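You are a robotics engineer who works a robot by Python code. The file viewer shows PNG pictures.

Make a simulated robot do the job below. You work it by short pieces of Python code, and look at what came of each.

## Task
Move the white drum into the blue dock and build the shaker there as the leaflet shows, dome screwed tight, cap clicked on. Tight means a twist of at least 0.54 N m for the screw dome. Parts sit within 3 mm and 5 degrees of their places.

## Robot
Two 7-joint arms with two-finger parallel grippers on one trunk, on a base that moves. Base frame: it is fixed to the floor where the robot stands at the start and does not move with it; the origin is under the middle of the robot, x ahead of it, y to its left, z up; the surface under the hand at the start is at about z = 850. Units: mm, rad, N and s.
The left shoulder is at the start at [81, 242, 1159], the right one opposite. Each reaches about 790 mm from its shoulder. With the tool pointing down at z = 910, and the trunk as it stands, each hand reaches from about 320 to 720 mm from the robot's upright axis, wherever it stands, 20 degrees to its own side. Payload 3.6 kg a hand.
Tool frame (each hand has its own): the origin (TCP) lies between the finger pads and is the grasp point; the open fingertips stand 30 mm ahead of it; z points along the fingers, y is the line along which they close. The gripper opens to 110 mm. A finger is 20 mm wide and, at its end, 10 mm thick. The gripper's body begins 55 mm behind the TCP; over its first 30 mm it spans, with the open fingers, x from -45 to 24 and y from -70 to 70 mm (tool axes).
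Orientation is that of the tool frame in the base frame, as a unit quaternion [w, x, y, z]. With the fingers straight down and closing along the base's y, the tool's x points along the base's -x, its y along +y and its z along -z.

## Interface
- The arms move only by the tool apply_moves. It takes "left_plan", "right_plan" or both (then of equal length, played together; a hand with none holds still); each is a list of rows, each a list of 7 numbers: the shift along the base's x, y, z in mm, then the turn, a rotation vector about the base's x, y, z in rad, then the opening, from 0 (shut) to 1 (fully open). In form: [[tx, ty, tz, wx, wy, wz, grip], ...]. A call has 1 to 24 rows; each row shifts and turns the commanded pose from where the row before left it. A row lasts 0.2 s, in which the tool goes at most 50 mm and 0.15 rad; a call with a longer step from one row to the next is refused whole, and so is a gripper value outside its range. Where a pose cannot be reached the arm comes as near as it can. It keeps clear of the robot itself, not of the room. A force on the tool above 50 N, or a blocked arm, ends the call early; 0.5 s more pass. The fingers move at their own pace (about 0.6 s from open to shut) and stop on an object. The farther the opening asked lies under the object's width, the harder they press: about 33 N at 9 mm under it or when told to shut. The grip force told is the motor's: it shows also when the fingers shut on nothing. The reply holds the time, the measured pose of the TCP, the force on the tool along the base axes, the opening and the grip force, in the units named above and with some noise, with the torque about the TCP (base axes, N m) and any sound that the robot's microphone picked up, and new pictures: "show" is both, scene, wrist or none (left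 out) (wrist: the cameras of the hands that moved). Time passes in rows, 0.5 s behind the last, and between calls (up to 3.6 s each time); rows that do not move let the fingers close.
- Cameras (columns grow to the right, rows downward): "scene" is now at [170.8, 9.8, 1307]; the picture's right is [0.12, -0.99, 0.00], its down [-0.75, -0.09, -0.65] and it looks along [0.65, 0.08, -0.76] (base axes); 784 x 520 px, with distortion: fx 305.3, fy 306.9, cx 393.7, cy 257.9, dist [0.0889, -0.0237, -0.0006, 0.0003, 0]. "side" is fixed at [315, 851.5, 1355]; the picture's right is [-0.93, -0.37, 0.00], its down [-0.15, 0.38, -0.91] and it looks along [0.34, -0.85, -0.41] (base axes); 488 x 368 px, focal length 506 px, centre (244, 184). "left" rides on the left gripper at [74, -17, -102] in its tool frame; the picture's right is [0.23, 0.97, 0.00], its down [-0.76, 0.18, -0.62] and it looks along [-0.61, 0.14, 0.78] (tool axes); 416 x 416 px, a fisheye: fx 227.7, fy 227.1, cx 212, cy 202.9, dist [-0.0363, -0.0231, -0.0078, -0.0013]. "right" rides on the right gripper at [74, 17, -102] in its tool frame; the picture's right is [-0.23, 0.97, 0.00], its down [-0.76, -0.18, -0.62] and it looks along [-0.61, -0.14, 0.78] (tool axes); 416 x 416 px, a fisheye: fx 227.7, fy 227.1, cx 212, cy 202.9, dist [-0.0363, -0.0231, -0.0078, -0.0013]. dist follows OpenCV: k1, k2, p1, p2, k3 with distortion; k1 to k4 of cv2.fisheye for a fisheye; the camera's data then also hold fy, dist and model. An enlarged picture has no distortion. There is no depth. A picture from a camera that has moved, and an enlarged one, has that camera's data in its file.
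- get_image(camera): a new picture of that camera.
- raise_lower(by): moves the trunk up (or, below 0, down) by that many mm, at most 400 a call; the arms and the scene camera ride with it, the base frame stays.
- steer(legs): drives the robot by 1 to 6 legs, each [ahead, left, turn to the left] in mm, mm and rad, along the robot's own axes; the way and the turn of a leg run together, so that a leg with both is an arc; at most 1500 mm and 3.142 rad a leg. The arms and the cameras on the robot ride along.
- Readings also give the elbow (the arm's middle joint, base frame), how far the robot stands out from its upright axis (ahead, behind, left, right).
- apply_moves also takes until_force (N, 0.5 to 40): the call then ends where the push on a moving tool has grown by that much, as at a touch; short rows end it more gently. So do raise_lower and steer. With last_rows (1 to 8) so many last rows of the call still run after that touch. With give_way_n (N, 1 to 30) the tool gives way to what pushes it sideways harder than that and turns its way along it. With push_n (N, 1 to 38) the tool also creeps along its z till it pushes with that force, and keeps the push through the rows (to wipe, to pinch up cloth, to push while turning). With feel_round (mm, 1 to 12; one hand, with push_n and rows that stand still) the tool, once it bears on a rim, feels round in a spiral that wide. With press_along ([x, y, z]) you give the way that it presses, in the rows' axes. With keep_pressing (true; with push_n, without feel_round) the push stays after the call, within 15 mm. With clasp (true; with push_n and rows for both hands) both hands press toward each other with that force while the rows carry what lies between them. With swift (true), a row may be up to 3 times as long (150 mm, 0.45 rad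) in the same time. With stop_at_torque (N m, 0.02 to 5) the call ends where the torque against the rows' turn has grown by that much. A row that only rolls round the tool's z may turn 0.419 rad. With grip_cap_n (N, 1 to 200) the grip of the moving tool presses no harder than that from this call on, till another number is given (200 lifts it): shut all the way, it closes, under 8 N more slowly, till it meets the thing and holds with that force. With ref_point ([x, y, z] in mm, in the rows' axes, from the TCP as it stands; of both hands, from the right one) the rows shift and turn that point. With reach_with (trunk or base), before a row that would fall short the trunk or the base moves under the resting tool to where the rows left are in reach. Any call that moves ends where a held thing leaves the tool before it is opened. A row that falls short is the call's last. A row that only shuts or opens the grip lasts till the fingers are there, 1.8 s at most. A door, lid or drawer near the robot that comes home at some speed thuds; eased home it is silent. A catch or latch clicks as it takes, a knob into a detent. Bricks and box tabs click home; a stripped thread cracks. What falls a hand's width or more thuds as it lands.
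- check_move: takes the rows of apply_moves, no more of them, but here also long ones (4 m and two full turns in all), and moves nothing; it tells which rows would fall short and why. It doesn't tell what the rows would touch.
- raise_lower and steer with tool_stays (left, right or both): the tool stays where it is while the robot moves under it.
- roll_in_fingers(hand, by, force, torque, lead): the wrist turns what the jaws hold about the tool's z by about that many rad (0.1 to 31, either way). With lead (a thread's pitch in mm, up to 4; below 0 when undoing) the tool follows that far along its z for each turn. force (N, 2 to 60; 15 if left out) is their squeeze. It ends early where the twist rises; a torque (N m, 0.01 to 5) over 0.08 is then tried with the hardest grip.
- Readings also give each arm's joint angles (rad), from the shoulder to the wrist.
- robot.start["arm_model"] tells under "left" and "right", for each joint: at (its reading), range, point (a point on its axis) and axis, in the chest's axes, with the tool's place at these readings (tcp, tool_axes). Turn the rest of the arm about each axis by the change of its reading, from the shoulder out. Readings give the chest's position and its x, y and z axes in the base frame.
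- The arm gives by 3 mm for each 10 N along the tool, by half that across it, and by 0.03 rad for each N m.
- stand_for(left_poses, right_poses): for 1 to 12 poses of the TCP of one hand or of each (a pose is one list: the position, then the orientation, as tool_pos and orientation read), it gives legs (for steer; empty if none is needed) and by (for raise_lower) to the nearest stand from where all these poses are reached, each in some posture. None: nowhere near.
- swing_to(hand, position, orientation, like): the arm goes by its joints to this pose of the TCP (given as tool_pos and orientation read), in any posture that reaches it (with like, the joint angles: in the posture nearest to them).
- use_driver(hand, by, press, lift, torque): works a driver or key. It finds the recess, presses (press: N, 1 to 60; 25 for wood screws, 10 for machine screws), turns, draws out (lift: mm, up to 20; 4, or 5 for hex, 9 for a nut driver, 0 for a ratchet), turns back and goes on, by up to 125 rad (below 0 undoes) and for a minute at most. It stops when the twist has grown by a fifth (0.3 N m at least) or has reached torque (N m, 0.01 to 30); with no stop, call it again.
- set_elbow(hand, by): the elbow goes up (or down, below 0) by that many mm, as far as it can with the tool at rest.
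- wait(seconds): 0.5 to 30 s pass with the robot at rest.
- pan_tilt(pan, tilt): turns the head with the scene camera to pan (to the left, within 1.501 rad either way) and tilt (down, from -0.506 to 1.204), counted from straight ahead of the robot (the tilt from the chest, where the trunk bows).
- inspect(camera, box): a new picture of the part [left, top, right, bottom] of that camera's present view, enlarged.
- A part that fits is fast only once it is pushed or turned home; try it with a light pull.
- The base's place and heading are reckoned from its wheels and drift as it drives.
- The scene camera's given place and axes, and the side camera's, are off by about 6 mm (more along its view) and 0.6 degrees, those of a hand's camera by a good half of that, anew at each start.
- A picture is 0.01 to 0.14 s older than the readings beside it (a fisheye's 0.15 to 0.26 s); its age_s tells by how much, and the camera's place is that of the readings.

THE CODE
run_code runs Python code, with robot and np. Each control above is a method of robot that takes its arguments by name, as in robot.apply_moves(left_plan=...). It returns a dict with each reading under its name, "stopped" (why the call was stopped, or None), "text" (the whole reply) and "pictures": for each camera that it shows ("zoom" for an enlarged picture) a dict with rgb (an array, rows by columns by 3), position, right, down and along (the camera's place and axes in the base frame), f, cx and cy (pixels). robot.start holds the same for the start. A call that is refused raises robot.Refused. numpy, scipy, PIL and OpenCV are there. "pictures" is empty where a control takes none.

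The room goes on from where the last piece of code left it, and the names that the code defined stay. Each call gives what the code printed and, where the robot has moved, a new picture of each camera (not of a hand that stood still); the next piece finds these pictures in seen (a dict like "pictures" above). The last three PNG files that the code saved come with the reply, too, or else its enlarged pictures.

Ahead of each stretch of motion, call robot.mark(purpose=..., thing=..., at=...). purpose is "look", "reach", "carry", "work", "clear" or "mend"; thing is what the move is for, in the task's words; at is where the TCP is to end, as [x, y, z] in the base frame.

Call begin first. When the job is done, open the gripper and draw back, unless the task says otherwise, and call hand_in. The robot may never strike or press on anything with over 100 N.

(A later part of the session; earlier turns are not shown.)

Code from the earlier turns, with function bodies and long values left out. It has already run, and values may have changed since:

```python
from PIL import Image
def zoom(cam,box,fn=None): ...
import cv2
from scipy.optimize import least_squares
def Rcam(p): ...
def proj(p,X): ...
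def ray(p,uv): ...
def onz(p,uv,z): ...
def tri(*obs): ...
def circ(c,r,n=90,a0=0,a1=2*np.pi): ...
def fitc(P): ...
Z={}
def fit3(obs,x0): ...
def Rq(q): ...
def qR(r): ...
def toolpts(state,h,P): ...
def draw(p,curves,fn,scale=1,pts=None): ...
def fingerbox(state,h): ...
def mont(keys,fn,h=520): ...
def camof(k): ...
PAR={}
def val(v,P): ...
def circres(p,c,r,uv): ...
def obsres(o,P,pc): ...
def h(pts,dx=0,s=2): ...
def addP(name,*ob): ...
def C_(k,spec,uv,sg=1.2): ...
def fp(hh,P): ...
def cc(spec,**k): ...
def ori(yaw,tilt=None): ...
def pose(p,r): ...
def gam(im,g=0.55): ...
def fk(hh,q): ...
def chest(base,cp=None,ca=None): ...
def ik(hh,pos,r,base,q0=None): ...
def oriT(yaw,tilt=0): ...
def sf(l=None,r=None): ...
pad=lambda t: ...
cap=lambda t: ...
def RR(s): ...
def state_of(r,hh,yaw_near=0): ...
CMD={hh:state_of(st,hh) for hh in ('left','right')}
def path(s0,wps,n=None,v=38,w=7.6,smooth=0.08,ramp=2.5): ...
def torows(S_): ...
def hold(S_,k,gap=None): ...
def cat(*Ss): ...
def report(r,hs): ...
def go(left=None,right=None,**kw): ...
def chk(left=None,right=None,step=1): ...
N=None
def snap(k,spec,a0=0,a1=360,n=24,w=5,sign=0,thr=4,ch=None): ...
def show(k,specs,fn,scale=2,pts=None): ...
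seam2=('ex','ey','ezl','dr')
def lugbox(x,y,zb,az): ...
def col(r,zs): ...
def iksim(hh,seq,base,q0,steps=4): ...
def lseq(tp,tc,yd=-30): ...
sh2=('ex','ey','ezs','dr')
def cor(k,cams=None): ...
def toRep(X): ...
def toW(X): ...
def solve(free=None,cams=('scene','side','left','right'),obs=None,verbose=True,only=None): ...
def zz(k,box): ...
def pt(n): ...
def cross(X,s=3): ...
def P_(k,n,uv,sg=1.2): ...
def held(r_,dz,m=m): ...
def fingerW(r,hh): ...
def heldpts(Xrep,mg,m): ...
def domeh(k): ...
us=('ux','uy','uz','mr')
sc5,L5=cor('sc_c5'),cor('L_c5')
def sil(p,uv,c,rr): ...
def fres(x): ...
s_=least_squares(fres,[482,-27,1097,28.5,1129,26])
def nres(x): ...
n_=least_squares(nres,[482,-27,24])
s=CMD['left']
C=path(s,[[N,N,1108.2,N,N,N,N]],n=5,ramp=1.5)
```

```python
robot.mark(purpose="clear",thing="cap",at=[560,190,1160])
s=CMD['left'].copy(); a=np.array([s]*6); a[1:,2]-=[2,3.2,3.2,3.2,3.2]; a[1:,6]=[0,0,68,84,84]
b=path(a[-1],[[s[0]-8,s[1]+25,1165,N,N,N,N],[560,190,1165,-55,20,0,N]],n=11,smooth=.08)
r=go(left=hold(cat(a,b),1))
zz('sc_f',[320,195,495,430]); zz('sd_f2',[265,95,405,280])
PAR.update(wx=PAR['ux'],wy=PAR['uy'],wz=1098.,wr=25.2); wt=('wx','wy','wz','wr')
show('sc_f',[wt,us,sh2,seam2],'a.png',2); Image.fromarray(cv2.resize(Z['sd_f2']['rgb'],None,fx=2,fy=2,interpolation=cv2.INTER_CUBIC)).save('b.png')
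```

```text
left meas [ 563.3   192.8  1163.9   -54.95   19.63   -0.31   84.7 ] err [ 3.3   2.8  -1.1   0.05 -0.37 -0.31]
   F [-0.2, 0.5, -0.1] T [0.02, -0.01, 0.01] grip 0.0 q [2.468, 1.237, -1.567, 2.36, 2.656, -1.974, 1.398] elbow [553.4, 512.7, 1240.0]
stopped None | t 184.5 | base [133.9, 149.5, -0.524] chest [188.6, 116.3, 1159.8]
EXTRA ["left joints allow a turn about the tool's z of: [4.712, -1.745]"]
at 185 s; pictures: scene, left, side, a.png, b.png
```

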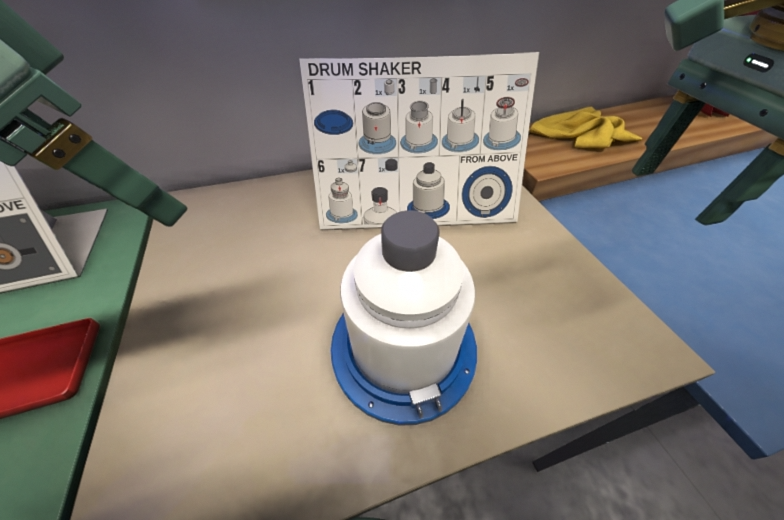

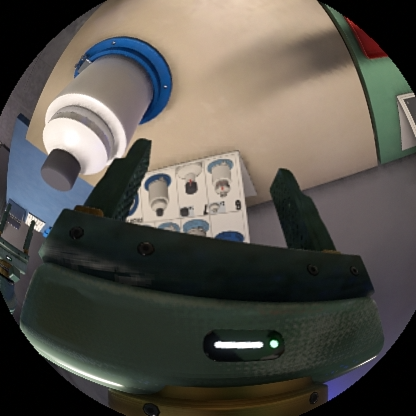

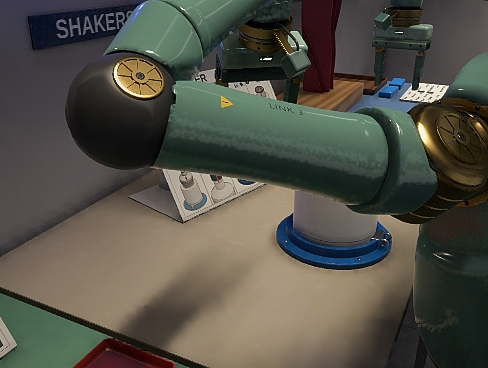

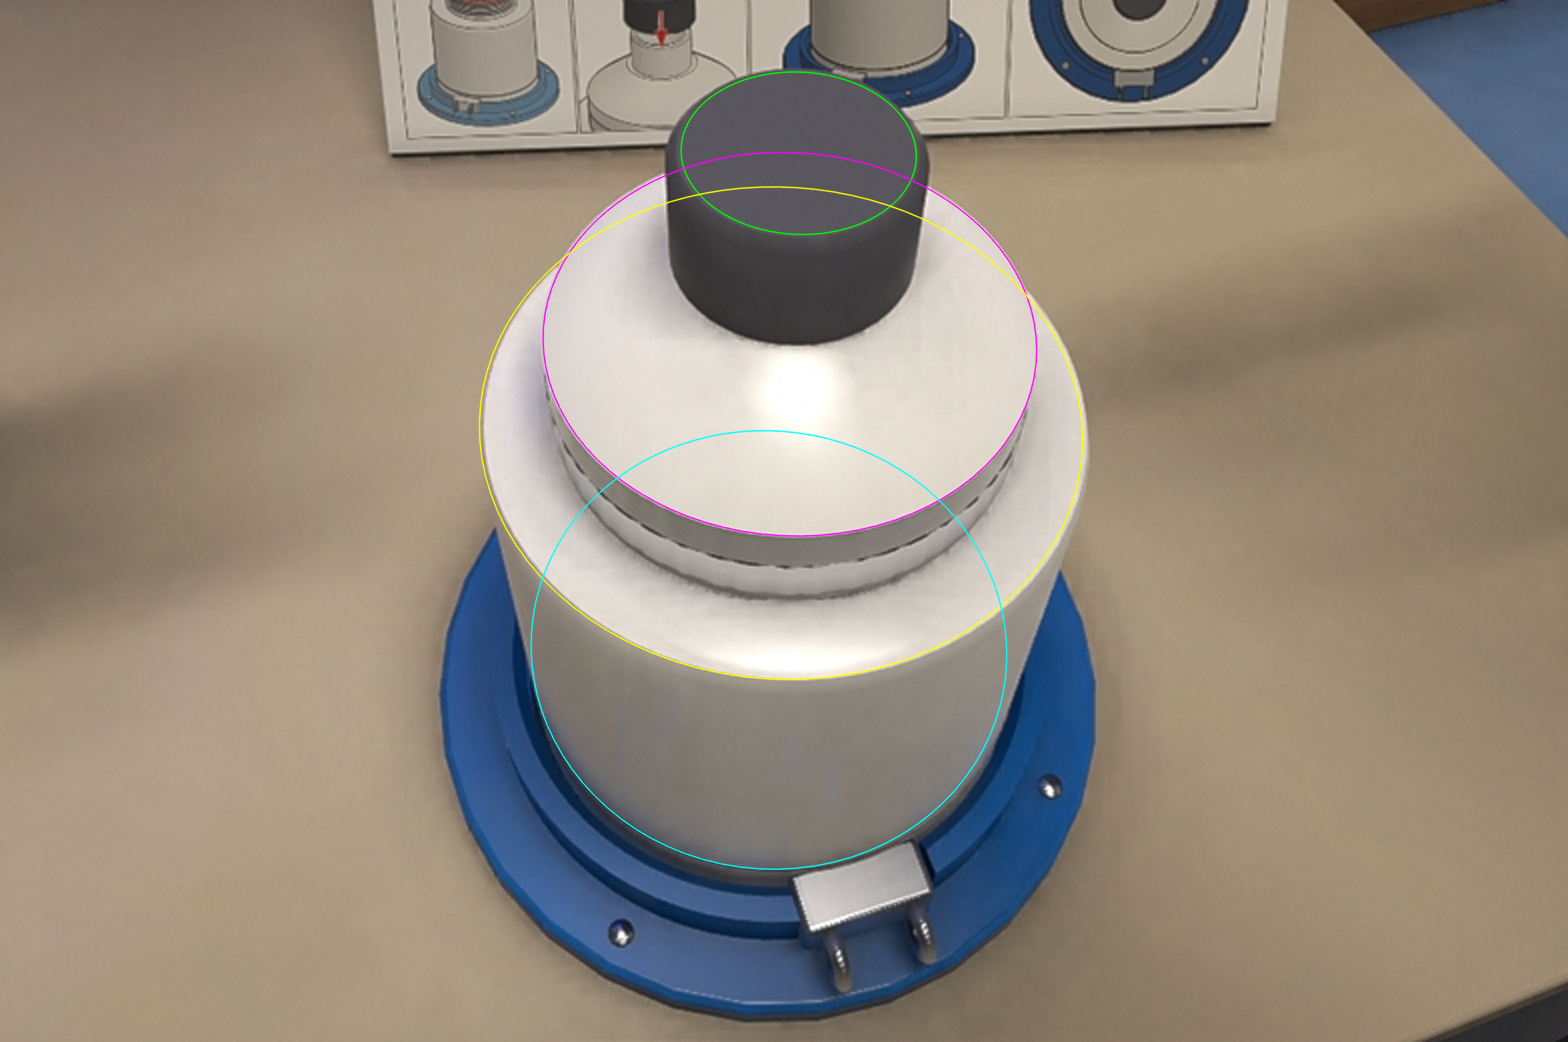

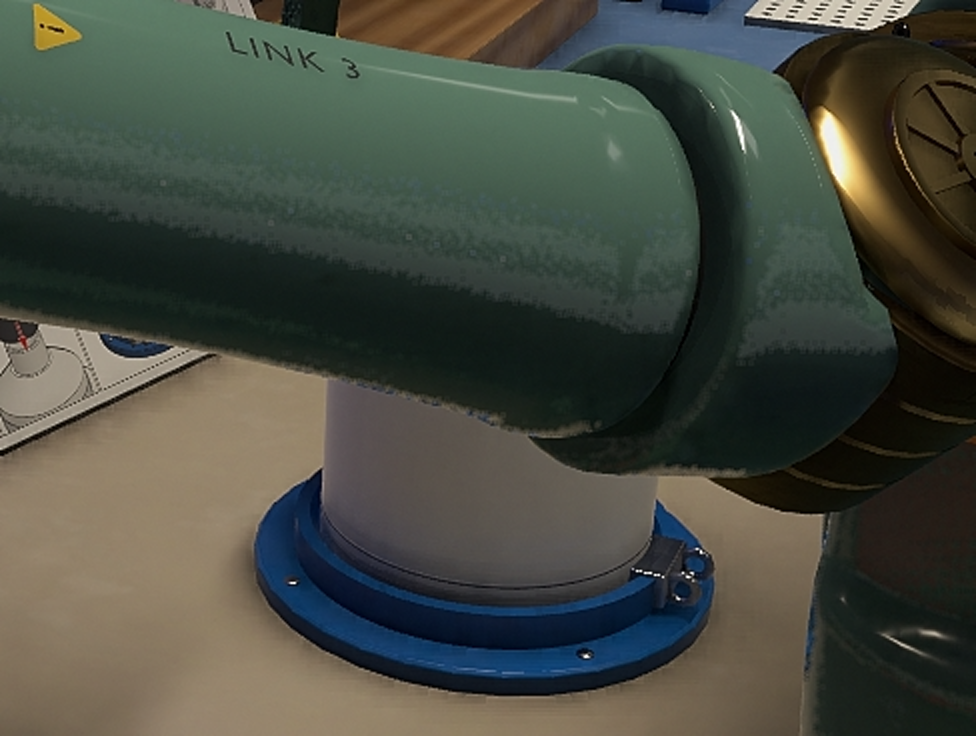

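```python
zz('L_f',[35,30,180,195])
Image.fromarray(cv2.resize(Z['L_f']['rgb'],None,fx=2.4,fy=2.4,interpolation=cv2.INTER_CUBIC)).save('a.png')
PAR.update(vx=PAR['ex'],vy=PAR['ey']); v2=('vx','vy','ezs','dr')
solve(['vx','vy'],cams=(),obs=[('c','sc_f',v2,snap('sc_f',v2,70,235,24,w=4,sign=-1,thr=2),1.)])
print('dock centre',PAR['kx'],PAR['ky'],'offset',np.hypot(PAR['vx']-PAR['kx'],PAR['vy']-PAR['ky']))
e=onz(cor('sc_f'),h([(811,929),(931,893)]),879); mid=e.mean(0)
print('lug azimuth',np.degrees(np.arctan2(mid[1]-PAR['vy'],mid[0]-PAR['vx'])),'gap 175.3')
```

```text
vx=481.26±0.1, vy=-26.65±0.1
dock centre 482.19317172426105 -25.565133943479566 offset 1.4263302933144277
lug azimuth 174.01544439769174 gap 175.3
at 185 s; pictures: a.png
```

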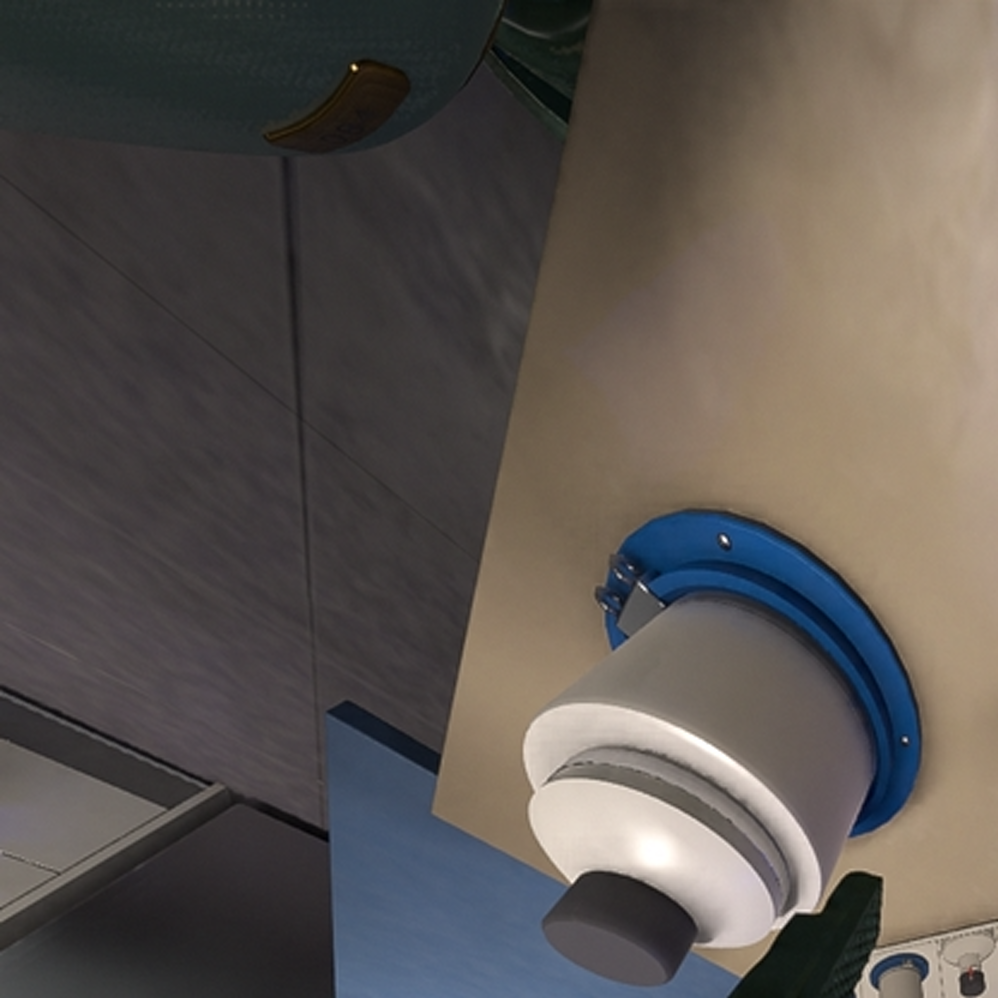

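Request:
hand_in()

```text
Handed in.
```

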